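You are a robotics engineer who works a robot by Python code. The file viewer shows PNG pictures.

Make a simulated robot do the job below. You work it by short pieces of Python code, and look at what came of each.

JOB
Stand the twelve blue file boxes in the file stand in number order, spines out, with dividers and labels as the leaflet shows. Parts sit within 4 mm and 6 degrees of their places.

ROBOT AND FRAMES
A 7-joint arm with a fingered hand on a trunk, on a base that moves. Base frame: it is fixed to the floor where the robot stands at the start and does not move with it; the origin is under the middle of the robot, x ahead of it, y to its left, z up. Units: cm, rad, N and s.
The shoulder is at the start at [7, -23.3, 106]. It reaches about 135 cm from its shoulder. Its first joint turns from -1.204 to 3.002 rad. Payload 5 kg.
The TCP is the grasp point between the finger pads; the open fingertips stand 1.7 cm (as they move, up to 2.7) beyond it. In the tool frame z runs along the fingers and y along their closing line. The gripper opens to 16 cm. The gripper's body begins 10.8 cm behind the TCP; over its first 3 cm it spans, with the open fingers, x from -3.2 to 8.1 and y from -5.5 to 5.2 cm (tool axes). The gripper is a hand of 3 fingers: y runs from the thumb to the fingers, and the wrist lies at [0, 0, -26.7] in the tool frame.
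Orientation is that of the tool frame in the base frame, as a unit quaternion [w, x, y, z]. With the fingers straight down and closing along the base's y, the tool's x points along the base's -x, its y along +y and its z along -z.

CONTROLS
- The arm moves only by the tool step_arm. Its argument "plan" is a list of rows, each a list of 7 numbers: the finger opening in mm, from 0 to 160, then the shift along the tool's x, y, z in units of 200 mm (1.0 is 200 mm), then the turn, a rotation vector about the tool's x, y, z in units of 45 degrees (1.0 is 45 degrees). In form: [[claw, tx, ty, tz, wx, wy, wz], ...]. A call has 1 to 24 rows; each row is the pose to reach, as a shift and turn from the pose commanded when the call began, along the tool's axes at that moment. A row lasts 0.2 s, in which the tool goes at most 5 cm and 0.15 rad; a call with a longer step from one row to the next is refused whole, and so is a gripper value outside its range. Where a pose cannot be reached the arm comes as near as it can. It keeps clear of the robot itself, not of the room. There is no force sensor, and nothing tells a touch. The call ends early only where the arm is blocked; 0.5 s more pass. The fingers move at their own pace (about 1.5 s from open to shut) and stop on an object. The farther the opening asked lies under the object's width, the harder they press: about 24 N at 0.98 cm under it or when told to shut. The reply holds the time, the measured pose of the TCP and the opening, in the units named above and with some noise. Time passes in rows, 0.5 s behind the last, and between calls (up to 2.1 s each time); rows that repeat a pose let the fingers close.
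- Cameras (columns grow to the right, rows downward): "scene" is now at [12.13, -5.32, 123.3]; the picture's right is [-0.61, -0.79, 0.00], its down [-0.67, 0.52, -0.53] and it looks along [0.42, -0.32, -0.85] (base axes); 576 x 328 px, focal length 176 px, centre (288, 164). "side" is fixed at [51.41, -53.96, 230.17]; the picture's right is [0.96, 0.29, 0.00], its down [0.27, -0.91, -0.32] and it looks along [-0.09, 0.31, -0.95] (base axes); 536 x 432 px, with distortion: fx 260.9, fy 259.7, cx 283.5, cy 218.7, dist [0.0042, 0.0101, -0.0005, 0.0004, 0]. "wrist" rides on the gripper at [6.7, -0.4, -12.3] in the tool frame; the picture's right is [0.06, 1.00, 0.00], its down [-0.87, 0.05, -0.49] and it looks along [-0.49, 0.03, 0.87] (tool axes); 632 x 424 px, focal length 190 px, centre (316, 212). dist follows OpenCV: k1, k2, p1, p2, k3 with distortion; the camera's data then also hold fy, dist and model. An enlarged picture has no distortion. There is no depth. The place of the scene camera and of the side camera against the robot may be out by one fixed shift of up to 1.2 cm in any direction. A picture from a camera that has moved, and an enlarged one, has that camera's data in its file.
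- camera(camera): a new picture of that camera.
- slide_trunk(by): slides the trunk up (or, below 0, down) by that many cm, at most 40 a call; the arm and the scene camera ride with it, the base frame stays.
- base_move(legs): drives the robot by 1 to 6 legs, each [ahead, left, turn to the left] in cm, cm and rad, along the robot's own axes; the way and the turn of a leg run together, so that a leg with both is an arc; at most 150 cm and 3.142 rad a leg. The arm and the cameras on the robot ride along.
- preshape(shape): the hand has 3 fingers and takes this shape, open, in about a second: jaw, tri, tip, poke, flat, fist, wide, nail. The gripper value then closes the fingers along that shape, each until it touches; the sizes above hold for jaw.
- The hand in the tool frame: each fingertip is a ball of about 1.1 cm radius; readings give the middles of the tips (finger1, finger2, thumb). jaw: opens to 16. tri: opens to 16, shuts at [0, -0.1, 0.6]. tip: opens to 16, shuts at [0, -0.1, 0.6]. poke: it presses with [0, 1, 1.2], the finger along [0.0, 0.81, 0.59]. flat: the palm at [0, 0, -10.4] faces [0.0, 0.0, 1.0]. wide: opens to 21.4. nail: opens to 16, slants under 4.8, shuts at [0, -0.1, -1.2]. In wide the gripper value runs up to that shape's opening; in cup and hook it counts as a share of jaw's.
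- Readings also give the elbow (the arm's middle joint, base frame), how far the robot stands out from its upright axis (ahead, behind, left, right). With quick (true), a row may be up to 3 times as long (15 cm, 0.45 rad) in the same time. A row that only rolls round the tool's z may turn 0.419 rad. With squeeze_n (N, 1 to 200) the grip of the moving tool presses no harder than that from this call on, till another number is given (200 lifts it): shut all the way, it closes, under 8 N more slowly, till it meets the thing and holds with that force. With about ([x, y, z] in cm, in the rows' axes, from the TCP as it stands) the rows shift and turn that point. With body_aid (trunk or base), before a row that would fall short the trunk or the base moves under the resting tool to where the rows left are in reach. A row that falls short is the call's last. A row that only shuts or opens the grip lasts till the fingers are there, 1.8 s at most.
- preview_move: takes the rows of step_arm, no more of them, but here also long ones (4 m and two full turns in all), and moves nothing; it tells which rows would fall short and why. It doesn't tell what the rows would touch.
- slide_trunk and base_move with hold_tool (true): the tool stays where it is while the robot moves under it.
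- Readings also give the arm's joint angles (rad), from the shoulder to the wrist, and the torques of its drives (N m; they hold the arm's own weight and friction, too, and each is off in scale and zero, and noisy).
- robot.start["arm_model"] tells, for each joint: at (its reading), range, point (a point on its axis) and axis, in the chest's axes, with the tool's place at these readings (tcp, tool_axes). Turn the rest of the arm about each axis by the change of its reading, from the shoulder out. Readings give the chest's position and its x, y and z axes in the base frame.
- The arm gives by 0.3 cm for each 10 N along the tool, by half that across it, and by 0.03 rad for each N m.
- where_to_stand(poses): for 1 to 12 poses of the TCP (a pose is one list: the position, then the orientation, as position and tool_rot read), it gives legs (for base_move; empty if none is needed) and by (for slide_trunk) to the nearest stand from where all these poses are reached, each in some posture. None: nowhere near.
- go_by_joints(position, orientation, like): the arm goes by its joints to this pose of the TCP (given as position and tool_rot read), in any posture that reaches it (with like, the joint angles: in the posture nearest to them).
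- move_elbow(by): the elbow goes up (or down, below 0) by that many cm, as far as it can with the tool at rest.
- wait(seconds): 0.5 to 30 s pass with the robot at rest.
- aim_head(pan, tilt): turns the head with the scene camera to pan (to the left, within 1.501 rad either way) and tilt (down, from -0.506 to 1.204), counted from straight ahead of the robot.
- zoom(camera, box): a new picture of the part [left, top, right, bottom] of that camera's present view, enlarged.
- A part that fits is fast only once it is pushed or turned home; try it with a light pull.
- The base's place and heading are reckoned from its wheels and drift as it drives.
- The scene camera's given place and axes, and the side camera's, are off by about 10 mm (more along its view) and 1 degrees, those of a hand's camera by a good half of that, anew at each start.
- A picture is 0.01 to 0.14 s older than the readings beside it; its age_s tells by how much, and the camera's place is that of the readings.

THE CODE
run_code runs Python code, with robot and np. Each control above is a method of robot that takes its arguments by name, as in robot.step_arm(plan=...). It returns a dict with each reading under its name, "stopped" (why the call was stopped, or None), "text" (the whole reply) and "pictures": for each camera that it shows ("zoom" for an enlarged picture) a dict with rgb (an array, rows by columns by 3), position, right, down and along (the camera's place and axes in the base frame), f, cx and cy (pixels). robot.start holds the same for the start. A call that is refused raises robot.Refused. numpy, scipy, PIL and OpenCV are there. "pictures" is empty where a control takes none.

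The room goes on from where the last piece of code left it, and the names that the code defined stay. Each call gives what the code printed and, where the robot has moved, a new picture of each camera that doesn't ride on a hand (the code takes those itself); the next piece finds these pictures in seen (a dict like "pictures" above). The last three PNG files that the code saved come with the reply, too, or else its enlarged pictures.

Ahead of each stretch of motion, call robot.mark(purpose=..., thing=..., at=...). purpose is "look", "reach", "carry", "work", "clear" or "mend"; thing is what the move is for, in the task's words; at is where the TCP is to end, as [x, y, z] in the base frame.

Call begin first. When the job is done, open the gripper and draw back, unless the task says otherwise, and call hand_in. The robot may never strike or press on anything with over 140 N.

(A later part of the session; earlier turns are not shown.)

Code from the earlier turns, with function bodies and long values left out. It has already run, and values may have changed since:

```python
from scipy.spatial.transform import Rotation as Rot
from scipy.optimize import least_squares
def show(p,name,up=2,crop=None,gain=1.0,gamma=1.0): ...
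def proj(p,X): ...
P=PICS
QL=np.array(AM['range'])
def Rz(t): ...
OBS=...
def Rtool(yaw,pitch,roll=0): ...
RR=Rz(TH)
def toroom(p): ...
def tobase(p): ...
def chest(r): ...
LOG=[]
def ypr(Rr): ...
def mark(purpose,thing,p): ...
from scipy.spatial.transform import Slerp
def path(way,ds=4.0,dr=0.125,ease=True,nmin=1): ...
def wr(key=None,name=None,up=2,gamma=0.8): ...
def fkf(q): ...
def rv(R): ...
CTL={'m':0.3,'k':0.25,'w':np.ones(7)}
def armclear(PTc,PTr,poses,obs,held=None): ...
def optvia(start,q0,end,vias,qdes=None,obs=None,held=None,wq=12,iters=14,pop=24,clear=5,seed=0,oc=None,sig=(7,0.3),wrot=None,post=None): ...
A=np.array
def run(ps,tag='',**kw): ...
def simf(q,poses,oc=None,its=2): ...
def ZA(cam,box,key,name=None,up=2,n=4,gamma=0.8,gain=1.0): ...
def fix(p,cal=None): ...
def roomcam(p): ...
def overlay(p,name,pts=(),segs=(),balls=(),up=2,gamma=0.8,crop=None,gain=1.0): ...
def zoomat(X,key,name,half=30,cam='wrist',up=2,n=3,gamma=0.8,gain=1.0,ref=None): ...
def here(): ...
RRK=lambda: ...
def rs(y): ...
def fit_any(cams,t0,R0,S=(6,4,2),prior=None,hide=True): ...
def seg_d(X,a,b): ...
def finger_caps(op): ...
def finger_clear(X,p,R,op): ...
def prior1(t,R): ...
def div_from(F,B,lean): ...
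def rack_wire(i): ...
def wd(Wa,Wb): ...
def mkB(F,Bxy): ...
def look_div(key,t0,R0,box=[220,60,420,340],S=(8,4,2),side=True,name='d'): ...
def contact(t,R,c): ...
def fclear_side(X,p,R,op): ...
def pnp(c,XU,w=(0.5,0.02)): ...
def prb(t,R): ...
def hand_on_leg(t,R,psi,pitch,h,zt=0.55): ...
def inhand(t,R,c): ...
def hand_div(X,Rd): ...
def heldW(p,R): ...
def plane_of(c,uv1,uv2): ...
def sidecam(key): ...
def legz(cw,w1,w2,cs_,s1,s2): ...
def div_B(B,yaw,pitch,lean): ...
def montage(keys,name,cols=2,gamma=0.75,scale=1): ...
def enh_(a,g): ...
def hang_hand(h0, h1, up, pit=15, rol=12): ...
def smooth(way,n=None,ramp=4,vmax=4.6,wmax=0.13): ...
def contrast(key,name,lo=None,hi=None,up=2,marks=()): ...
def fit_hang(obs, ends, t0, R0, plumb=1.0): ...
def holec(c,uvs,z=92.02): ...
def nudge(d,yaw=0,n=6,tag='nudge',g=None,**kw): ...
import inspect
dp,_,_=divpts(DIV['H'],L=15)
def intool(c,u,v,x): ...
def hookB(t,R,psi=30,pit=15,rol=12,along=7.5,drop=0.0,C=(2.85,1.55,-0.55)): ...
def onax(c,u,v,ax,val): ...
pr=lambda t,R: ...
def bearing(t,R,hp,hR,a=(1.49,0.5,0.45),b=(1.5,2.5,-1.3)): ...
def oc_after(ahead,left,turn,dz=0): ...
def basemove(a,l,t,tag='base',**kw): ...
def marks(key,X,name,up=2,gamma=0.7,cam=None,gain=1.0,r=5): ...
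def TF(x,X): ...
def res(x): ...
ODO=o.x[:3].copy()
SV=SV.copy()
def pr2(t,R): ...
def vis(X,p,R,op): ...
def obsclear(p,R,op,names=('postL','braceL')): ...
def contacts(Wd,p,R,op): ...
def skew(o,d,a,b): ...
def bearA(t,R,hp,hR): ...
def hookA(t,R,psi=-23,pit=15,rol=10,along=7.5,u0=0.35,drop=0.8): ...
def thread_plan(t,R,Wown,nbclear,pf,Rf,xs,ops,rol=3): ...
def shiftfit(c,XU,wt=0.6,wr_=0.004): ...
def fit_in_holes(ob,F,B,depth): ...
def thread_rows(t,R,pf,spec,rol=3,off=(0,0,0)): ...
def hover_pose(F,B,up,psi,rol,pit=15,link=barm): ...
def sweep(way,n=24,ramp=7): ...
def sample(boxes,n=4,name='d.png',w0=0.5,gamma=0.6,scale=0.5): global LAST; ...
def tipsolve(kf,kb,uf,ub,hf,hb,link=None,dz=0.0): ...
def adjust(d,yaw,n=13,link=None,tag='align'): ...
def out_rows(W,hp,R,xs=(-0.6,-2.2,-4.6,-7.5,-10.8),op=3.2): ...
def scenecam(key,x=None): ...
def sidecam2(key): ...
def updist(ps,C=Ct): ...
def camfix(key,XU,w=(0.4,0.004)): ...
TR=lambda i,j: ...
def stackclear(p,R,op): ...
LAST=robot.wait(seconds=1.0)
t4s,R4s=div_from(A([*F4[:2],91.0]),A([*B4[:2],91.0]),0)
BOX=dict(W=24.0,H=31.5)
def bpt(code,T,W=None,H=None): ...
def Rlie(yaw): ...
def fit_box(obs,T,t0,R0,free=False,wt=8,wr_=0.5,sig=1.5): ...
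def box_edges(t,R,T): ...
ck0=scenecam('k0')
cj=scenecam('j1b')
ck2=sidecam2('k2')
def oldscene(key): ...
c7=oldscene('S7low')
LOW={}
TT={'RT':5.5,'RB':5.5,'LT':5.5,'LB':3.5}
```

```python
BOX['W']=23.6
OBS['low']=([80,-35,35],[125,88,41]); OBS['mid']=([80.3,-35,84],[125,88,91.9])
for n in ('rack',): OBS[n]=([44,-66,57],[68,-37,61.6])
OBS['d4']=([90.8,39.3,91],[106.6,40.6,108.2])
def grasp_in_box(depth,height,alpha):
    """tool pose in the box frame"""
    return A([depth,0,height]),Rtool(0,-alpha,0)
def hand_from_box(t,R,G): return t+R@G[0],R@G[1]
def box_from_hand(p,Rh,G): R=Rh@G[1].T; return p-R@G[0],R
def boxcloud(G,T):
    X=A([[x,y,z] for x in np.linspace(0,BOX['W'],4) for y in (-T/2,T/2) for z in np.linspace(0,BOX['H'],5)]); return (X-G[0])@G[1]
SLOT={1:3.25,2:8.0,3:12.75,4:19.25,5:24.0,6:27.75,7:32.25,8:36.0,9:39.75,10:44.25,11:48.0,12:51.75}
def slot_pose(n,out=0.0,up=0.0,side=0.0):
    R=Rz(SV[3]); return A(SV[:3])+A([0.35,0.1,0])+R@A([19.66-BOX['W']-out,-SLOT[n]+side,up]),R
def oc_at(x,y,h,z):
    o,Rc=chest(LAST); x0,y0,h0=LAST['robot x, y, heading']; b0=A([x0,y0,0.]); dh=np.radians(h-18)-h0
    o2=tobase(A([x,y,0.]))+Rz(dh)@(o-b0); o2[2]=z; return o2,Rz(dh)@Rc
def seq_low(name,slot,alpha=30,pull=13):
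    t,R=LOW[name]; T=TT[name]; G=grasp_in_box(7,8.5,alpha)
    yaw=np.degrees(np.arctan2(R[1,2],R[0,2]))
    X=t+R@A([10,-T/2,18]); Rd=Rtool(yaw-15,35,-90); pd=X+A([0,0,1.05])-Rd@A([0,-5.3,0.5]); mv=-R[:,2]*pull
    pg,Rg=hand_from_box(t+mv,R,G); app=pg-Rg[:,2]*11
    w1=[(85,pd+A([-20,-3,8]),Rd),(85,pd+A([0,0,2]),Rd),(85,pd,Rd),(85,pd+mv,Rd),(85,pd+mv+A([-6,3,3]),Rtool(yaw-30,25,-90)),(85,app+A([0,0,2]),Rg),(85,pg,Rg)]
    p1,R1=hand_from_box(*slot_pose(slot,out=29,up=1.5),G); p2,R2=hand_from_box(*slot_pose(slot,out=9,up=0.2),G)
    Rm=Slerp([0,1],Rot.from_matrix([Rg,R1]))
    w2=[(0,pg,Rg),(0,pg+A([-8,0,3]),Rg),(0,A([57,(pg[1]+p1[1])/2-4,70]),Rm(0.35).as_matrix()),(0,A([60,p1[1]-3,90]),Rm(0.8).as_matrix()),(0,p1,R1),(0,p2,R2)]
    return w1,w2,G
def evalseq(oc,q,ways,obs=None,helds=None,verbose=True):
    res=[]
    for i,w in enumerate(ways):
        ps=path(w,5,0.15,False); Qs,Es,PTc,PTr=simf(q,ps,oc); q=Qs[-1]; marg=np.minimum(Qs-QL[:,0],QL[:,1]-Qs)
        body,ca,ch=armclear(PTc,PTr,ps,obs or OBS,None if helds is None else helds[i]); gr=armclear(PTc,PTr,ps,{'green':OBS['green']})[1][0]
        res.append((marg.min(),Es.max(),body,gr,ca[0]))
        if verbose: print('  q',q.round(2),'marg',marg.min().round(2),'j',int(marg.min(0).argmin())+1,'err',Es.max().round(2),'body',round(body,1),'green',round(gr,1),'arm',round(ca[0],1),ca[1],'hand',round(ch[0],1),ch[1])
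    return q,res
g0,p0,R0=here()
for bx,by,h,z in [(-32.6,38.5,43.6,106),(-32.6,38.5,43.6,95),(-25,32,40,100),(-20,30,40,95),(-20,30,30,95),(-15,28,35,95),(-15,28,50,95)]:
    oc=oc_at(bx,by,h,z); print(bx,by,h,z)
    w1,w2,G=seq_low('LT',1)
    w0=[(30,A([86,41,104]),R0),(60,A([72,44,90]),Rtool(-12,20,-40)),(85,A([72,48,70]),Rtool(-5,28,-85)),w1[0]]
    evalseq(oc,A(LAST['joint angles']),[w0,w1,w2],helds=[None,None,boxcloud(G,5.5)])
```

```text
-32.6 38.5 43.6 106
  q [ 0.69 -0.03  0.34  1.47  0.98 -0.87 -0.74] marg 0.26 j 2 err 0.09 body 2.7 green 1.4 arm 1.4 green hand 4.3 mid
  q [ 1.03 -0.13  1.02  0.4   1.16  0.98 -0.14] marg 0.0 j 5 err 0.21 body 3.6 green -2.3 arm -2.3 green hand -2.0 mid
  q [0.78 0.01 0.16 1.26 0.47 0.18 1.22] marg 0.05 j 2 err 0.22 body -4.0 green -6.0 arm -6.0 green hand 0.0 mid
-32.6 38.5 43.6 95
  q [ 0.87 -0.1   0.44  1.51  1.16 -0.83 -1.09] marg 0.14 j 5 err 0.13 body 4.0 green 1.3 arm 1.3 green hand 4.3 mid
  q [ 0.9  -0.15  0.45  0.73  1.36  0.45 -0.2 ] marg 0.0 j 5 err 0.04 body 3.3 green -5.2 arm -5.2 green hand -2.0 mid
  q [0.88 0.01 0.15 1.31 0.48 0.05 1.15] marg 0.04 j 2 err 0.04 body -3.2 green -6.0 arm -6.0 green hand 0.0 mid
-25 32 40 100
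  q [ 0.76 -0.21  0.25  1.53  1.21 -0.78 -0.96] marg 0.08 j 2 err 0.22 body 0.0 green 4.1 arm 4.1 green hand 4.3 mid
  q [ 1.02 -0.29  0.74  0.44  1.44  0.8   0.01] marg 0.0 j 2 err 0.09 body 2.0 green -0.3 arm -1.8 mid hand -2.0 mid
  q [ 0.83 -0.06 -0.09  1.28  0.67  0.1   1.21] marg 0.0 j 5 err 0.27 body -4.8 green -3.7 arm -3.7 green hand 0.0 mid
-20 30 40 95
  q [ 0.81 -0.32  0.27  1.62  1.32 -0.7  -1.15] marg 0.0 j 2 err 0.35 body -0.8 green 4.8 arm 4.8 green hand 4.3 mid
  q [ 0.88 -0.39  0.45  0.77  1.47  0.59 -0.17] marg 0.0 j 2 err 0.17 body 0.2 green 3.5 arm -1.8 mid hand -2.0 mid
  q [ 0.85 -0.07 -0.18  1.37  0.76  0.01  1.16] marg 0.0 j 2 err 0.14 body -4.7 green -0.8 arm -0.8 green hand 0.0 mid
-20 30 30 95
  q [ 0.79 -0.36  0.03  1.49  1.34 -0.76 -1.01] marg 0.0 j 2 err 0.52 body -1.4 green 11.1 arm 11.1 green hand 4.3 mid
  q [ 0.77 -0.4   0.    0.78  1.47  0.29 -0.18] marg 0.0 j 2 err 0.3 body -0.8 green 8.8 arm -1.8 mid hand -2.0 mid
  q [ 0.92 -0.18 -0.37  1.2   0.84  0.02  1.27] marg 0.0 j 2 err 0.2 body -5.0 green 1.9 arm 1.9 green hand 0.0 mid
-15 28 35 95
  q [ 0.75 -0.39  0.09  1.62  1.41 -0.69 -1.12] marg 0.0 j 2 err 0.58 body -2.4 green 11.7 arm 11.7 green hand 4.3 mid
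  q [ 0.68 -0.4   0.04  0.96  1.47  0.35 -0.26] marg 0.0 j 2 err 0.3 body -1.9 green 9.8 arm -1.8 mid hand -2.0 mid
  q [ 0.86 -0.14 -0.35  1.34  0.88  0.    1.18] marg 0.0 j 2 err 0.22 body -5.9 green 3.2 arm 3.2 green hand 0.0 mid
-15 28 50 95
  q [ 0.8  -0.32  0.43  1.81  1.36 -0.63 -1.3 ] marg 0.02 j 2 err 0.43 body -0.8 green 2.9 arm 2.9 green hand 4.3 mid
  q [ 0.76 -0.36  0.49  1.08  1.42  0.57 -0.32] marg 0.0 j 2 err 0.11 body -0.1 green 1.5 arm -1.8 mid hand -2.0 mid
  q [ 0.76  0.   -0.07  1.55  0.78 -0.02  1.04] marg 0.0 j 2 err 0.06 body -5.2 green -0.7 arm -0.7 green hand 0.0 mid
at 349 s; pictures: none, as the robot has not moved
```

```python
print(CTL)
def ik_all(p,R,oc,n=60,seed=0):
    o,Rc=oc; M=Rc.T@RR; pc=M@p-Rc.T@o; Rr=M@R; rng=np.random.default_rng(seed); out=[]
    for i in range(n):
        q=rng.uniform(QL[:,0],QL[:,1])
        for it in range(60):
            p_,R_,pts_,axs=fkf(q); d=p_-pts_; J=np.vstack([np.cross(axs,d).T/30,axs.T]); e=np.r_[(pc-p_)/30,rv(Rr@R_.T)]
            if np.linalg.norm(e)<1e-3: break
            dq=J.T@np.linalg.solve(J@J.T+1e-3*np.eye(6),e); q=np.clip(q+dq*min(1,0.5/abs(dq).max()),QL[:,0],QL[:,1])
        else: continue
        PT=(pts_@Rc.T+o)@RR; s,el,w=PT[1],PT[3],PT[5]; a=(w-s)/np.linalg.norm(w-s); dn=A([0,0,-1.]); dn-=a*(dn@a); dn/=np.linalg.norm(dn); rt=np.cross(dn,a); v=el-s
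        sw=np.degrees(np.arctan2(v@rt,v@dn)); out.append((sw,q,pts_,PT))
    return sorted(out,key=lambda x:(x[1][5]>0,x[0]))
def show_ik(name,p,R,oc,step=20):
    print(name,np.round(p),ypr(R).round(0)); last=(None,-999)
    for sw,q,pc,PT in ik_all(p,R,oc):
        if last[0]==(q[5]>0) and sw-last[1]<step: continue
        last=(q[5]>0,sw); body,ca,ch=armclear(pc[None],PT[None],[(0,p,R)],OBS)
        print('   sw',int(sw),q.round(2),'marg',np.minimum(q-QL[:,0],QL[:,1]-q).min().round(2),'el',PT[3].round(0),'body',round(body),'arm',round(ca[0]),ca[1])
oc=oc_at(-32.6,38.5,43.6,106)
for al in (0,20):
    G=grasp_in_box(7,15.75-al*0.25,al); show_ik('slot1 a%d'%al,*hand_from_box(*slot_pose(1,out=24,up=1),G),oc)
show_ik('low yaw-25',A([77,62,54.]),Rtool(-25,0,-90),oc)
show_ik('low yaw-45',A([77,62,54.]),Rtool(-45,0,-90),oc)
show_ik('cart',A([25,-37,75.]),Rtool(-90,0,-90),oc)
```

```text
{'m': 0.3, 'k': 0.1, 'w': array([1., 1., 1., 1., 1., 1., 1.])}
slot1 a0 [ 70.  78. 109.] [1. 0. 0.]
   sw -34 [ 0.91 -0.4   0.31  1.73  0.8  -0.38  0.51] marg 0.0 el [ 6. 71. 77.] body 3 arm -7 green
   sw 18 [ 0.92  0.22 -0.45  1.65  1.4  -0.82  0.91] marg 0.07 el [30. 50. 75.] body 11 arm 5 ledge
   sw 68 [ 1.29  0.64 -0.88  1.64 -1.47 -1.8  -2.2 ] marg 0.0 el [43. 35. 95.] body 18 arm 10 ledge
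   sw 88 [ 1.59  0.84 -1.56  1.76  0.12 -1.66  3.  ] marg 0.0 el [ 45.  26. 107.] body 20 arm 10 ledge
   sw 150 [ 2.24  0.33 -2.53  1.64 -1.47 -0.89 -1.05] marg 0.0 el [ 32.  45. 137.] body 13 arm 9 ledge
slot1 a20 [ 70.  78. 104.] [  1. -20.   0.]
   sw -34 [ 0.72 -0.4   0.4   1.7   0.32 -0.06  0.75] marg 0.0 el [ 1. 67. 69.] body 1 arm -7 green
   sw 2 [ 0.66  0.06 -0.17  1.66  0.87 -0.25  1.11] marg 0.46 el [18. 50. 64.] body 6 arm 10 green
   sw 29 [ 0.78  0.36 -0.59  1.62  1.21 -0.48  1.31] marg 0.25 el [30. 41. 70.] body 12 arm 10 ledge
   sw 51 [ 0.96  0.54 -0.98  1.58  1.47 -0.7   1.44] marg 0.0 el [37. 37. 79.] body 16 arm 10 ledge
   sw 97 [ 1.51  0.69 -1.51  1.58 -1.47 -1.97 -1.71] marg 0.0 el [ 45.  34. 103.] body 19 arm 10 ledge
   sw 119 [ 1.89  0.69 -2.18  1.7  -0.46 -1.78 -2.3 ] marg 0.23 el [ 44.  32. 118.] body 19 arm 10 ledge
low yaw-25 [77. 62. 54.] [-25.   0. -90.]
   sw -4 [ 0.56  0.05 -0.08  0.93  1.23 -0.06  0.1 ] marg 0.23 el [15. 47. 61.] body 6 arm 11 green
   sw 105 [ 1.08  0.58 -1.59  1.02 -0.96 -1.77  3.  ] marg 0.0 el [39. 36. 83.] body 16 arm 24 postL
   sw -128 [ 1.31 -0.21  2.57  0.98 -1.09  0.13 -1.83] marg 0.0 el [20. 70. 88.] body 8 arm 2 green
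   sw -105 [ 1.17 -0.36  2.09  1.08 -0.73  0.4  -1.52] marg 0.04 el [12. 72. 83.] body 6 arm -5 green
   sw -64 [ 0.78 -0.4   1.12  1.14  0.22  0.54 -0.76] marg 0.0 el [ 4. 66. 69.] body 1 arm -7 green
   sw -40 [ 0.62 -0.24  0.59  1.08  0.74  0.4  -0.33] marg 0.16 el [ 6. 58. 63.] body 2 arm 0 green
   sw -16 [ 0.56 -0.04  0.13  0.98  1.11  0.11 -0.01] marg 0.36 el [12. 51. 60.] body 4 arm 8 green
low yaw-45 [77. 62. 54.] [-45.   0. -90.]
   sw -37 [ 0.95  0.08 -1.39  0.03  1.23 -1.37  0.96] marg 0.0 el [23. 58. 74.] body 8 arm 9 green
   sw 73 [ 1.    0.29 -1.82  0.43  1.13 -1.82  1.1 ] marg 0.19 el [31. 49. 76.] body 12 arm 17 postL
   sw 93 [ 1.06  0.43 -1.78  0.73  0.58 -1.89  1.62] marg 0.11 el [36. 43. 79.] body 14 arm 17 postL
   sw -113 [ 1.05 -0.07  1.01  0.27  1.22  0.99  0.09] marg 0.24 el [24. 61. 79.] body 9 arm 7 green
   sw -91 [ 1.08 -0.16  2.09  0.51 -1.04  0.95 -1.95] marg 0.24 el [20. 64. 78.] body 7 arm 3 green
   sw -67 [ 1.03 -0.08  2.11  0.31 -1.21  0.97 -2.14] marg 0.26 el [22. 60. 76.] body 8 arm 7 green
   sw 18 [ 0.96  0.05  1.83  0.03 -1.23  1.28 -2.18] marg 0.0 el [26. 53. 73.] body 10 arm 13 green
cart [ 25. -37.  75.] [-90.   0. -90.]
   sw -149 [-1.05  2.03 -0.72  2.04 -1.47 -0.5  -1.3 ] marg 0.0 el [ 40.   4. 115.] body 24 arm 21 stack
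   sw -129 [ 1.76  0.9   2.46  2.07 -1.14 -0.39 -1.23] marg 0.11 el [ 44.  16. 109.] body 22 arm 21 stack
   sw -67 [ 0.96  0.3   2.1   2.1  -0.1  -0.2  -0.9 ] marg 0.41 el [33. 41. 74.] body 13 arm 21 stack
   sw -43 [ 0.62  0.16  1.86  2.1   0.33 -0.22 -0.74] marg 0.41 el [20. 39. 60.] body 9 arm 21 stack
   sw -15 [ 0.22  0.1   1.55  2.09  0.8  -0.29 -0.59] marg 0.43 el [ 4. 28. 52.] body 7 arm 21 stack
   sw 20 [-0.29  0.21  1.15  2.05  1.4  -0.48 -0.43] marg 0.07 el [-11.   6.  53.] body 9 arm 21 stack
at 349 s; pictures: none, as the robot has not moved
```

```python
def swivel(PT):
    s,el,w=PT[1],PT[3],PT[5]; a=(w-s)/np.linalg.norm(w-s); dn=A([0,0,-1.]); dn-=a*(dn@a); dn/=np.linalg.norm(dn); rt=np.cross(dn,a); v=el-s; return np.degrees(np.arctan2(v@rt,v@dn))
def rep(ps,q=None,held=None,obs=None,every=0,oc=None,names=None):
    obs=obs or OBS; q=LAST['joint angles'] if q is None else q
    Qs,Es,PTc,PTr=simf(q,ps,oc); marg=np.minimum(Qs-QL[:,0],QL[:,1]-Qs); body,ca,ch=armclear(PTc,PTr,ps,obs,held); gr=armclear(PTc,PTr,ps,{'green':OBS['green']})[1][0]
    print(f"rows {len(ps)} q {Qs[-1].round(2)} sw {swivel(PTr[-1]):.0f} marg {marg.min():.2f} j{int(marg.min(0).argmin())+1} err {Es.max():.2f} body {body:.1f} green {gr:.1f} arm {ca[0]:.1f} {ca[1]} hand {ch[0]:.1f} {ch[1]} {[int(i) for i in ch[2]]}")
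    if names: print('   ',{n:round(float(armclear(PTc,PTr,ps,{n:obs[n]},held)[2][0]),1) for n in names})
    if every:
        for i in range(0,len(ps),every): print('   ',ps[i][1].round(0),ypr(ps[i][2]).round(0),Qs[i].round(2),PTr[i,3].round(0),int(swivel(PTr[i])))
    return Qs[-1]
OBS['lowL']=([79,46,41],[116,80,60]); OBS['lowR']=([81,11,41],[116,40,59])
t,R=LOW['LT']; G45=grasp_in_box(7,7,45)
X=t+R@A([9,-2.75,12]); Rd=Rtool(-15,35,-90); pd=X+A([0,0,1.05])-Rd@A([0,-5.3,0.5]); print(X,pd)
W4s=t4s+dp@R4s.T; k=fix(P['h2'])
out=out_rows(W4s,k['hp'],k['hR'])
q1=rep(out)
look=(85,A([77,48,72.]),Rtool(-15,30,-85))
for bx,by,h,z in [(-32.6,38.5,43.6,106)]:
    oc=oc_at(bx,by,h,z)
    V,c=optvia([out[-1],(32,out[-1][1]+A([-5,0,0]),out[-1][2])],q1,[look],[(50,A([70,42,92.]),Rtool(-15,20,-35))],oc=oc,iters=8,pop=20)
    print(V[0][1],ypr(V[0][2]),c)
    w0=[out[-1],(32,out[-1][1]+A([-5,0,0]),out[-1][2])]+V+[look]
    q2=rep(path(w0,5,0.15,False),q1,oc=oc,every=3)
    mv=A([-10,0,0.8]); pg,Rg=hand_from_box(t+mv,R,G45); print(pg,ypr(Rg))
    w1=[look,(85,pd+A([-6,-3,5]),Rd),(85,pd,Rd),(85,pd+mv,Rd),(85,pd+mv+A([-9,3,2]),Rtool(-22,22,-90)),(85,pg-Rg[:,2]*11.5,Rg),(85,pg,Rg)]
    q3=rep(path(w1,5,0.15,False),q2,oc=oc,every=2)
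```

```text
[93.06 65.28 56.07] [95.6  64.6  61.75]
-0.6 -0.9 0.95; -2.2 -0.3 1.49; -4.6 -0.1 1.78; -7.5 0.6 1.07; -10.8 1.7 2.34; 
rows 5 q [ 1.11 -0.04  0.63  1.56  1.   -0.44  0.54] sw -41 marg 0.36 j2 err 0.00 body 9.7 green 7.6 arm 7.6 green hand -1.8 d4 [0, 1]
[70.91 36.4  83.86] [-15.62  19.95 -79.34] 22.783711865367383
rows 16 q [ 0.64 -0.08  0.46  1.7   1.12 -0.71 -0.82] sw -26 marg 0.29 j5 err 0.01 body 4.2 green 4.8 arm 4.8 green hand 5.1 d4 [0, 1]
    [ 83.  41. 104.] [-23.  15.   8.] [ 1.08 -0.09  0.61  1.69  1.05 -0.45  0.46] [24. 64. 82.] -41
    [ 77.  40. 102.] [-20.  15. -15.] [ 0.97 -0.1   0.54  1.86  1.14 -0.56 -0.01] [21. 62. 77.] -36
    [74. 39. 97.] [-18.  16. -38.] [ 0.84 -0.09  0.52  1.98  1.17 -0.67 -0.42] [18. 59. 71.] -32
    [71. 37. 89.] [-16.  18. -62.] [ 0.69 -0.07  0.51  2.04  1.16 -0.76 -0.74] [15. 55. 65.] -28
    [72. 38. 81.] [-15.  23. -81.] [ 0.59 -0.06  0.5   1.98  1.14 -0.79 -0.93] [12. 51. 61.] -24
    [77. 48. 72.] [-15.  30. -85.] [ 0.64 -0.08  0.46  1.7   1.12 -0.71 -0.82] [13. 54. 63.] -26
[77.5  65.75 54.56] [-30.84   1.7  -97.21]
rows 15 q [ 0.74 -0.11  0.28  0.74  1.18  0.27 -0.11] sw -32 marg 0.17 j2 err 0.02 body 1.3 green -2.4 arm -2.4 green hand -2.0 lowL [5, 1]
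    [80. 52. 71.] [-15.  31. -86.] [ 0.7  -0.08  0.45  1.58  1.11 -0.68 -0.79] [15. 55. 65.] -26
    [86. 59. 69.] [-15.  34. -89.] [ 0.82 -0.05  0.45  1.27  1.05 -0.6  -0.67] [19. 57. 70.] -28
    [94. 64. 64.] [-15.  35. -90.] [ 0.94  0.02  0.48  0.89  0.92 -0.48 -0.47] [25. 57. 75.] -32
    [89. 65. 62.] [-15.  35. -90.] [ 0.86 -0.04  0.46  1.04  0.97 -0.5  -0.52] [20. 58. 72.] -31
    [79. 66. 64.] [-20.  26. -90.] [ 0.73 -0.16  0.34  1.25  1.09 -0.35 -0.52] [12. 59. 67.] -28
    [71. 70. 61.] [-26.  13. -94.] [ 0.63 -0.22  0.22  1.18  1.17 -0.02 -0.37] [ 6. 59. 64.] -27
    [69. 71. 55.] [-31.   2. -97.] [ 0.67 -0.21  0.22  0.87  1.26  0.28 -0.15] [ 7. 60. 64.] -32
    [77. 66. 55.] [-31.   2. -97.] [ 0.74 -0.11  0.28  0.74  1.18  0.27 -0.11] [14. 58. 67.] -32
at 349 s; pictures: none, as the robot has not moved
```

```python
OBS['green']=([-112,64.7,80],[8,126,87.2]); OBS['gleg']=([3,66.5,0],[8.3,72.2,84]); OBS['gshelf']=([-112,66,0],[8.3,126,30])
def rep(ps,q=None,held=None,obs=None,every=0,oc=None,names=None):
    obs=obs or OBS; q=LAST['joint angles'] if q is None else q
    Qs,Es,PTc,PTr=simf(q,ps,oc); marg=np.minimum(Qs-QL[:,0],QL[:,1]-Qs); body,ca,ch=armclear(PTc,PTr,ps,obs,held); gr=armclear(PTc,PTr,ps,{n:OBS[n] for n in ('green','gleg','gshelf')})[1][0]
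    print(f"rows {len(ps)} q {Qs[-1].round(2)} sw {swivel(PTr[-1]):.0f} marg {marg.min():.2f} j{int(marg.min(0).argmin())+1} err {Es.max():.2f} body {body:.1f} green {gr:.1f} arm {ca[0]:.1f} {ca[1]} hand {ch[0]:.1f} {ch[1]} {[int(i) for i in ch[2]]}")
    if names: print('   ',{n:round(float(armclear(PTc,PTr,ps,{n:obs[n]},held)[2][0]),1) for n in names})
    if every:
        for i in range(0,len(ps),every): print('   ',ps[i][1].round(0),ypr(ps[i][2]).round(0),Qs[i].round(2),PTr[i,3].round(0),int(swivel(PTr[i])))
    return Qs[-1]
def q_at(p,R,oc,sw0):
    S=ik_all(p,R,oc,n=80); return min(S,key=lambda s:abs(s[0]-sw0)+100*(abs(s[1][2])>1.7))[1]
def low_seq(name,slot,alpha,mv,dyaw=0):
    t,R=LOW[name]; T=TT[name]; G=grasp_in_box(7,7,alpha); yaw=np.degrees(np.arctan2(R[1,2],R[0,2]))
    X=t+R@A([9,-T/2,12]); Rd=Rtool(yaw+alpha-90+5,35,-90); pd=X+A([0,0,1.05])-Rd@A([0,-5.3,0.5])
    c=t+R@A([11.8,0,15.75]); R2=Rz(np.radians(dyaw))@R; t2=c+mv-R2@A([11.8,0,15.75]); pg,Rg=hand_from_box(t2,R2,G); hy=ypr(Rg)[0]
    w1=[look,(85,pd+A([-6,-3,5]),Rd),(85,pd,Rd),(85,pd+mv,Rd),(85,pd+mv+A([-9,1,2]),Rtool(hy,22,-90)),(85,pg-Rg[:,2]*11,Rg),(85,pg,Rg)]
    p1,R1=hand_from_box(*slot_pose(slot,out=28,up=2),G); p2,R2=hand_from_box(*slot_pose(slot,out=13,up=0.2),G)
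    Rm=Slerp([0,1],Rot.from_matrix([Rg,R1]))
    w2=[(0,pg,Rg),(0,pg+A([-8,-1,3]),Rg),(0,A([56,min(pg[1]-5,(pg[1]+p1[1])/2),64]),Rm(0.25).as_matrix()),(0,A([60,p1[1]-8,86]),Rm(0.75).as_matrix()),(0,p1,R1),(0,p2,R2)]
    return w1,w2,G
for base in [(-32.6,38.5,43.6,106),(-32.6,38.5,43.6,92),(-26,33,40,98)]:
  oc=oc_at(*base)
  for sw0 in (-26,0):
    q=q_at(look[1],look[2],oc,sw0); print(base,sw0,q.round(2))
    w1,w2,G=low_seq('LT',1,60,A([-10,-1,0.8]))
    q=rep(path(w1,5,0.15,False),q,oc=oc); q=rep(path(w2,5,0.15,False),q,oc=oc,held=boxcloud(G,5.5),obs={n:OBS[n] for n in OBS if n not in('lowL',)})
```

```text
(-32.6, 38.5, 43.6, 106) -26 [ 0.65 -0.1   0.48  1.7   1.1  -0.7  -0.83]
rows 15 q [ 0.51 -0.1   0.25  1.15  0.86  0.06 -0.29] sw -20 marg 0.18 j2 err 0.02 body -0.8 green 0.2 arm 0.2 gleg hand -2.0 lowL [5, 1]
rows 20 q [0.8  0.04 0.25 0.98 0.19 0.91 1.19] sw -11 marg 0.22 j2 err 0.02 body -5.9 green 3.6 arm 3.6 gleg hand 0.0 mid [8, 42]
(-32.6, 38.5, 43.6, 106) 0 [ 0.54  0.18  0.14  1.67  1.34 -0.92 -0.64]
rows 15 q [ 0.5   0.1  -0.14  1.09  1.1  -0.2  -0.05] sw 2 marg 0.19 j5 err 0.02 body 3.9 green 7.7 arm 4.7 mid hand -2.0 lowL [5, 1]
rows 20 q [ 0.82  0.14 -0.04  0.91  0.67  0.84  1.57] sw 0 marg 0.27 j5 err 0.02 body 4.9 green 7.2 arm 7.2 gleg hand 0.0 mid [8, 42]
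(-32.6, 38.5, 43.6, 92) -26 [ 0.8   0.03  0.32  1.73  1.46 -0.8  -1.1 ]
rows 15 q [ 0.53 -0.01  0.07  1.37  1.02 -0.2  -0.41] sw -9 marg 0.06 j5 err 0.02 body 1.5 green 3.4 arm 3.4 gleg hand -2.0 lowL [5, 1]
rows 20 q [0.87 0.11 0.08 1.11 0.38 0.67 1.29] sw -3 marg 0.34 j2 err 0.01 body 1.4 green 5.6 arm 5.6 gleg hand 0.0 mid [8, 42]
(-32.6, 38.5, 43.6, 92) 0 [ 0.8   0.03  0.32  1.73  1.46 -0.8  -1.1 ]
rows 15 q [ 0.53 -0.01  0.07  1.37  1.02 -0.2  -0.41] sw -9 marg 0.06 j5 err 0.02 body 1.5 green 3.4 arm 3.4 gleg hand -2.0 lowL [5, 1]
rows 20 q [0.87 0.11 0.08 1.11 0.38 0.67 1.29] sw -3 marg 0.34 j2 err 0.01 body 1.4 green 5.6 arm 5.6 gleg hand 0.0 mid [8, 42]
(-26, 33, 40, 98) -26 [ 0.7  -0.17  0.26  1.78  1.39 -0.66 -1.02]
rows 15 q [ 0.51 -0.13 -0.04  1.27  1.08 -0.07 -0.34] sw -14 marg 0.11 j5 err 0.02 body -1.6 green 5.0 arm 4.6 mid hand -2.0 lowL [5, 1]
rows 20 q [ 0.83 -0.01 -0.02  1.08  0.47  0.76  1.28] sw -4 marg 0.23 j2 err 0.01 body -3.8 green 6.6 arm 6.6 gleg hand 0.0 mid [8, 42]
(-26, 33, 40, 98) 0 [ 0.69 -0.1   0.18  1.77  1.47 -0.71 -0.99]
rows 15 q [ 0.51 -0.1  -0.09  1.26  1.11 -0.11 -0.32] sw -10 marg 0.05 j5 err 0.02 body -0.8 green 6.3 arm 4.6 mid hand -2.0 lowL [5, 1]
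rows 20 q [ 0.84  0.   -0.06  1.07  0.53  0.75  1.32] sw -3 marg 0.26 j2 err 0.01 body -1.7 green 7.0 arm 7.0 gleg hand 0.0 mid [8, 42]
at 349 s; pictures: none, as the robot has not moved
```

```python
for i,(tag,r) in enumerate(LOG[:30]):
    print(i,tag,r.get('time_s'),np.round(r['joint angles'],2),toroom(r['elbow']).round(0),toroom(r['position']).round(0),r['stopped'])
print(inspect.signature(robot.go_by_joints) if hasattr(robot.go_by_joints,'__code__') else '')
```

```text
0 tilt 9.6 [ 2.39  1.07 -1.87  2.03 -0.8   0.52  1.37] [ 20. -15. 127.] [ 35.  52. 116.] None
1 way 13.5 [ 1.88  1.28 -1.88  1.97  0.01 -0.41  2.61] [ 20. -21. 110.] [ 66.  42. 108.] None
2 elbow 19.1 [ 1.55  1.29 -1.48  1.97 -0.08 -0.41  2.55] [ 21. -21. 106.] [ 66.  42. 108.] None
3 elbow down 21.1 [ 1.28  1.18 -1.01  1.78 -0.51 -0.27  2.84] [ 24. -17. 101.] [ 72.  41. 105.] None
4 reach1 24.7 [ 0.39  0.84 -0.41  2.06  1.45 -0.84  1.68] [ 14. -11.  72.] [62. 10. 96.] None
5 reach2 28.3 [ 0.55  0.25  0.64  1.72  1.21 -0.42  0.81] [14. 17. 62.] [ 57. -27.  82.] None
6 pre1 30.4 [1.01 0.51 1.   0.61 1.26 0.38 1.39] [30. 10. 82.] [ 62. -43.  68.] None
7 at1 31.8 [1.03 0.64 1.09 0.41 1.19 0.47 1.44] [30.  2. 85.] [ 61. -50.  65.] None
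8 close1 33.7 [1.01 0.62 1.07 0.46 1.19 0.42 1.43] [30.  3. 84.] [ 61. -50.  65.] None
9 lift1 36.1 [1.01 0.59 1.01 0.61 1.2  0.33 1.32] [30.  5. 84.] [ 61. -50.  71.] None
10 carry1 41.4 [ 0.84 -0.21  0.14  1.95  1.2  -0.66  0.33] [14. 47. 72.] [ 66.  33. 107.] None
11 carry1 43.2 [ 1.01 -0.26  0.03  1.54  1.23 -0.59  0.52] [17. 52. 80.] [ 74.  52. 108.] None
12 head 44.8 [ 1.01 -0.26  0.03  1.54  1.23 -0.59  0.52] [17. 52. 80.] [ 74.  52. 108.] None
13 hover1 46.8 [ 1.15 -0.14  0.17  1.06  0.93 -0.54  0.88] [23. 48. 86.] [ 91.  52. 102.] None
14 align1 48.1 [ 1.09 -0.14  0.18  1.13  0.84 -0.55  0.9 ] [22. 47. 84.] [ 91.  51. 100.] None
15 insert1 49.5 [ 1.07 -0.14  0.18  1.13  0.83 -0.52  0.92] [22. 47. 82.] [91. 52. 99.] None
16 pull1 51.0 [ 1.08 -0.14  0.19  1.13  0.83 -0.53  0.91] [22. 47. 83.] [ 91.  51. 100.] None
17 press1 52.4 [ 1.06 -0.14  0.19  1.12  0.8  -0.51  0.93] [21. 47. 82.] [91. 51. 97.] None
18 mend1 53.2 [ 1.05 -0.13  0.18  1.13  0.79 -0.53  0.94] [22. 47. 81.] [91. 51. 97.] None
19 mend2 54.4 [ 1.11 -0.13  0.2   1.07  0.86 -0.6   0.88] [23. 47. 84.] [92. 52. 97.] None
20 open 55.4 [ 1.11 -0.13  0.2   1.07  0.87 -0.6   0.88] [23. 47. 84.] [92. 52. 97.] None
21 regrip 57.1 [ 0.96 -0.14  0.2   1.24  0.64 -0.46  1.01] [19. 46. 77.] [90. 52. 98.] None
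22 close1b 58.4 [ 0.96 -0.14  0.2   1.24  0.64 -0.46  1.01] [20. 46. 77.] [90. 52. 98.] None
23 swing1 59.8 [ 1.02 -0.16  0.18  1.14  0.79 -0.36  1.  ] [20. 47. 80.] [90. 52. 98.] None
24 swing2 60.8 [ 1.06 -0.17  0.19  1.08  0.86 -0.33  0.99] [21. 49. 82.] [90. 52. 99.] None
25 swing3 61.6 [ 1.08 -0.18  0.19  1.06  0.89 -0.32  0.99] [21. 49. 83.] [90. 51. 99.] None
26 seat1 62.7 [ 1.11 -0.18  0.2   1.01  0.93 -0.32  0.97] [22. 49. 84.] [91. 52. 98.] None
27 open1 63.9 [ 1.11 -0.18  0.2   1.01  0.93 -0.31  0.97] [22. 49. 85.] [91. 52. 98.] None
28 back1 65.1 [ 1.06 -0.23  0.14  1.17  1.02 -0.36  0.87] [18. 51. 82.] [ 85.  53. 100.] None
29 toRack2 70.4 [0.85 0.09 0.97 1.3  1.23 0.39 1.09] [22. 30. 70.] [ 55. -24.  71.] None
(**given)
at 349 s; pictures: none, as the robot has not moved
```

```python
q1=rep(out)
look=(85,A([78,48,71.]),Rtool(0,28,-88))
start=[out[-1],(32,out[-1][1]+A([-5,-1,0]),Rtool(-20,15,5))]
V,c=optvia(start,q1,[look],[(55,A([72,37,90.]),Rtool(-8,20,-45))],iters=10,pop=20,post=lambda ps,Qs:0)
print(V[0][1],ypr(V[0][2]),c)
w0=start+V+[look]; ps=path(w0,4.6,0.135,ease=(False,True))
q2=rep(ps,q1,every=2,names=['d4','d3','mid','lowL','lowR'])
```

```text
rows 5 q [ 1.11 -0.04  0.63  1.56  1.   -0.44  0.54] sw -41 marg 0.36 j2 err 0.00 body 9.7 green 7.4 arm 7.4 green hand -1.8 d4 [0, 1]
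[71.04 37.22 84.81] [ -6.61  20.42 -64.64] 21.13935240062606
rows 16 q [ 0.51 -0.    0.48  1.78  0.75 -0.97 -0.68] sw -18 marg 0.33 j2 err 0.01 body 4.4 green 5.6 arm 5.6 green hand 4.7 d4 [0, 1]
    {'d4': 4.7, 'd3': 8.7, 'mid': 5.0, 'lowL': 7.1, 'lowR': 11.4}
    [ 83.  40. 104.] [-20.  15.   5.] [ 1.07 -0.07  0.61  1.71  1.04 -0.52  0.4 ] [24. 63. 81.] -40
    [ 79.  39. 103.] [-17.  15.  -9.] [ 1.   -0.07  0.58  1.85  1.09 -0.64  0.08] [23. 62. 78.] -37
    [ 76.  38. 100.] [-14.  15. -23.] [ 0.91 -0.07  0.56  1.96  1.12 -0.75 -0.19] [21. 60. 74.] -35
    [73. 38. 95.] [-11.  16. -37.] [ 0.8  -0.07  0.56  2.04  1.13 -0.84 -0.42] [18. 57. 69.] -32
    [72. 37. 90.] [ -8.  18. -52.] [ 0.69 -0.06  0.55  2.07  1.09 -0.93 -0.58] [15. 54. 64.] -28
    [71. 37. 84.] [ -6.  21. -66.] [ 0.58 -0.03  0.54  2.07  1.03 -0.99 -0.7 ] [13. 50. 60.] -23
    [74. 42. 78.] [ -3.  24. -78.] [ 0.51 -0.02  0.52  1.96  0.88 -1.01 -0.69] [11. 47. 58.] -19
    [77. 47. 72.] [ -0.  27. -86.] [ 0.5  -0.01  0.48  1.82  0.77 -0.98 -0.68] [11. 46. 58.] -17
at 349 s; pictures: none, as the robot has not moved
```

```python
mark('clear','divider',out[-1][1])
ok=run(out,'out')
mark('reach','file box',look[1])
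ok=ok and run(ps,'to low')
wr('l0'); wr('l0'); c=fix(P['l0'])
overlay(c,'l0.png',segs=sum([box_edges(*LOW[n],TT[n]) for n in LOW],[]),gamma=0.6); show(P['l0'],'l0r.png',2,gamma=0.6)
t,R=LOW['RT']; zoomat(t+R@A([0,2.5,19]),'l0n','l0n.png',half=30,n=5,gamma=0.55)
```

```text
out t 350.0 stop None room [ 87.79  41.09 104.38] ypr [-22.56  14.92   7.98] open 3.2 q [ 1.12 -0.04  0.64  1.58  1.   -0.44  0.53] el [26. 63. 84.] zc 105.71
   model [ 1.11 -0.04  0.63  1.56  1.   -0.44  0.54]
to low t 354.0 stop None room [77.97 47.8  71.16] ypr [ -0.56  27.95 -88.32] open 8.41 q [ 0.51 -0.01  0.48  1.79  0.77 -0.96 -0.69] el [11. 46. 59.] zc 105.92
   model [ 0.51 -0.01  0.48  1.78  0.75 -0.97 -0.68]
at 354 s; pictures: scene, side, l0.png, l0r.png, l0n.png
```

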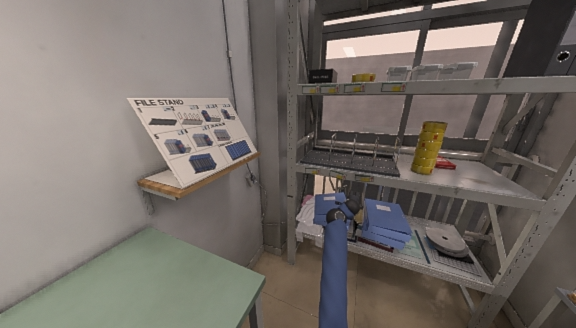

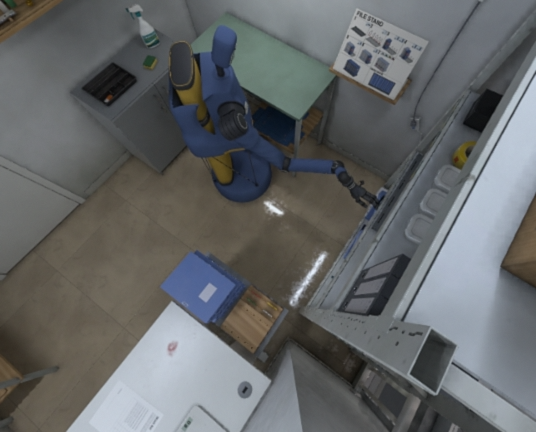

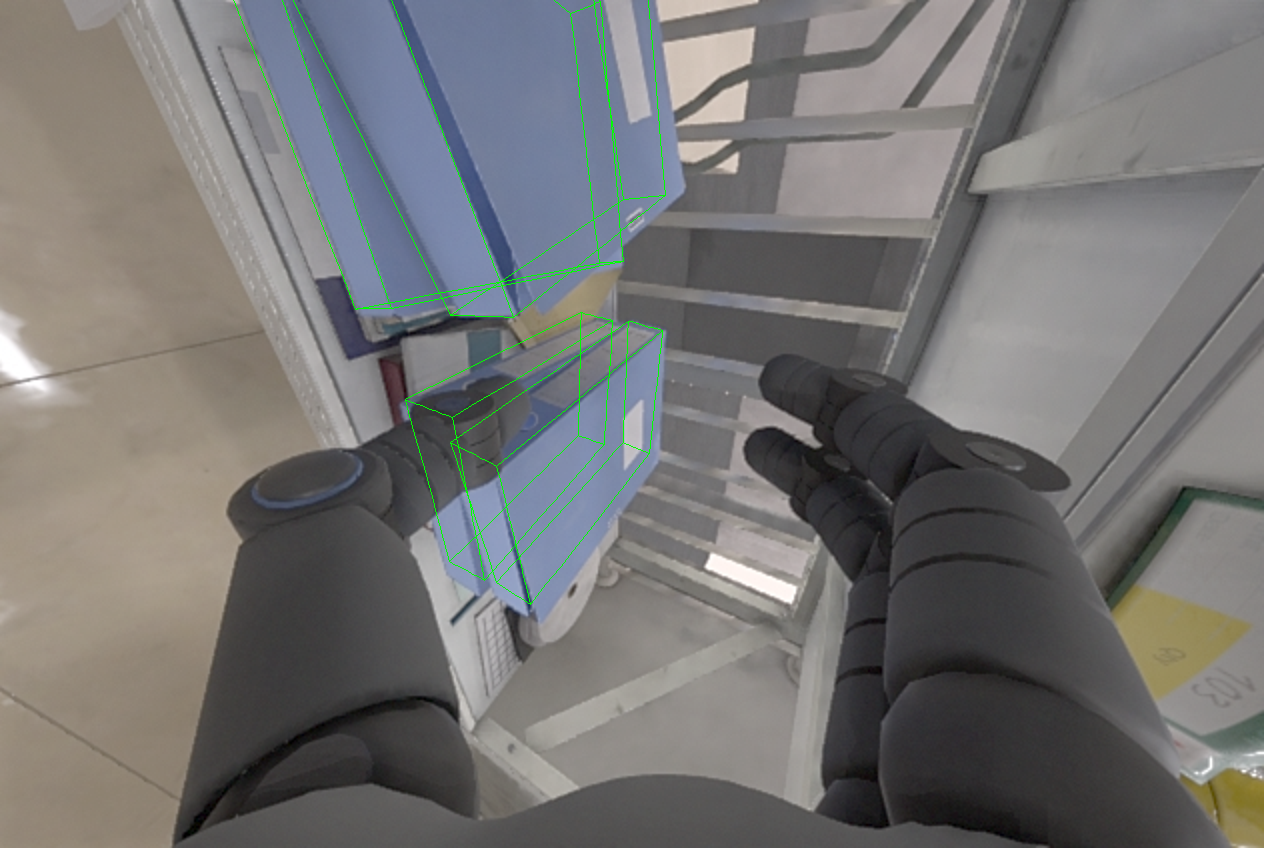

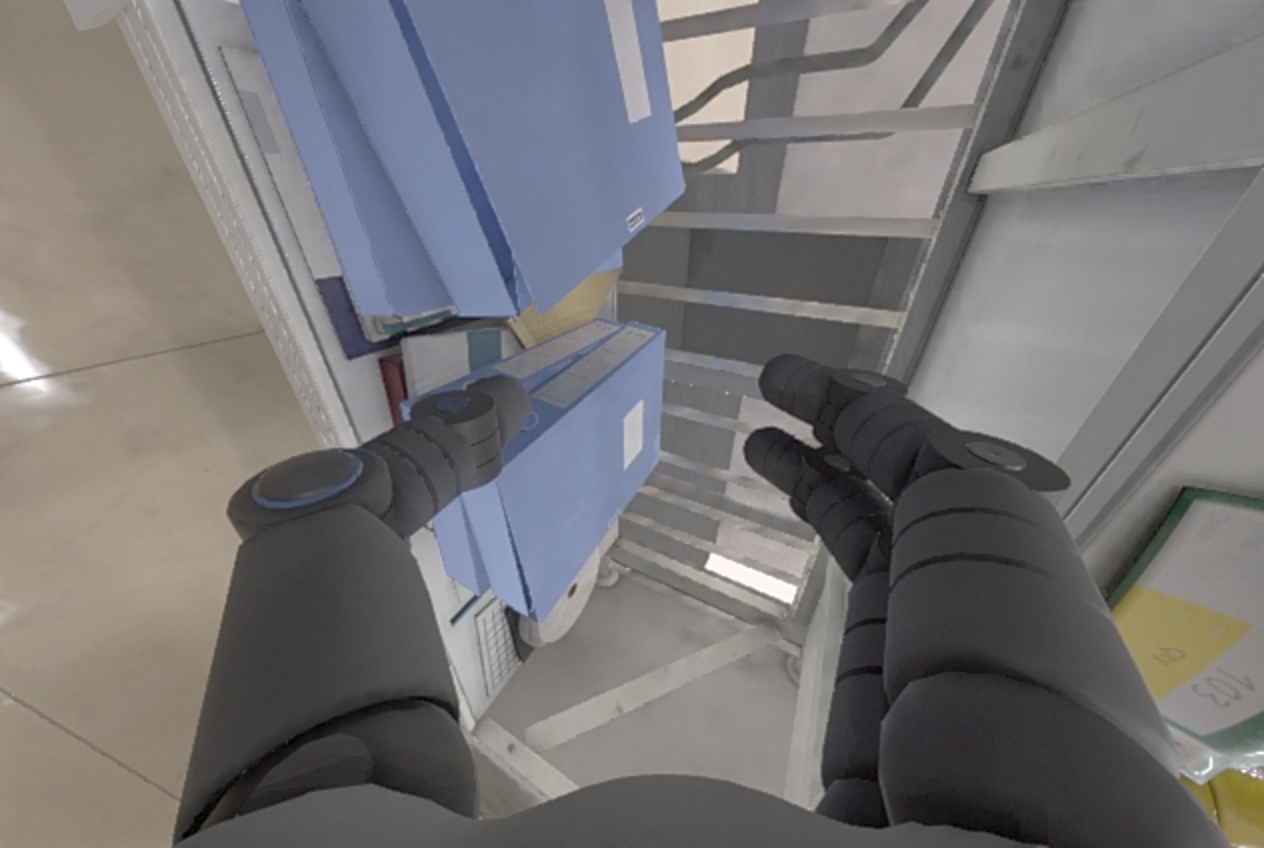

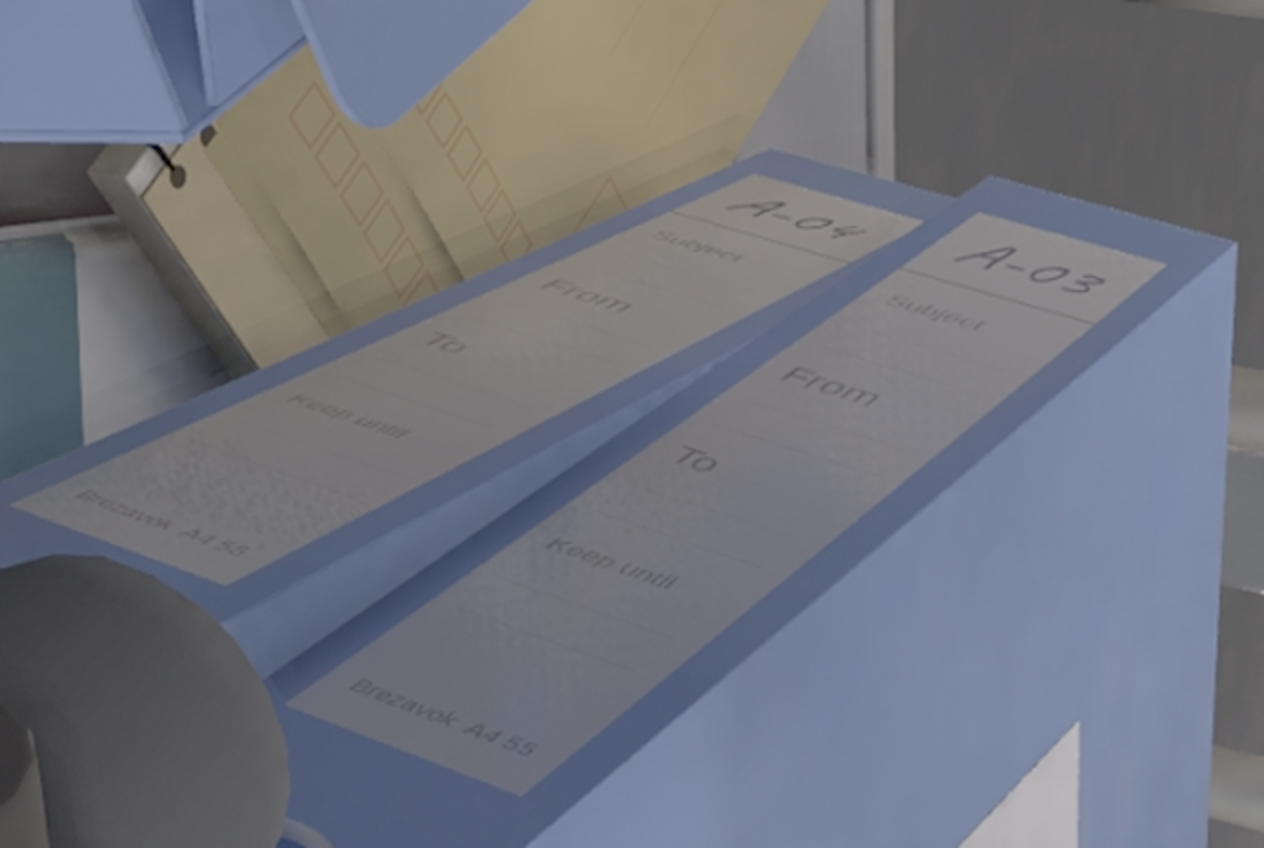

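```python
ZA('wrist',[110,0,370,175],'l1','l1.png',gamma=0.6,n=3)
ZA('wrist',[185,150,345,320],'l2','l2.png',gamma=0.6,n=3)
ZA('scene',[292,185,362,240],'l3','l3.png',gamma=0.6,n=3)
```

```text
at 354 s; pictures: l1.png, l2.png, l3.png
```

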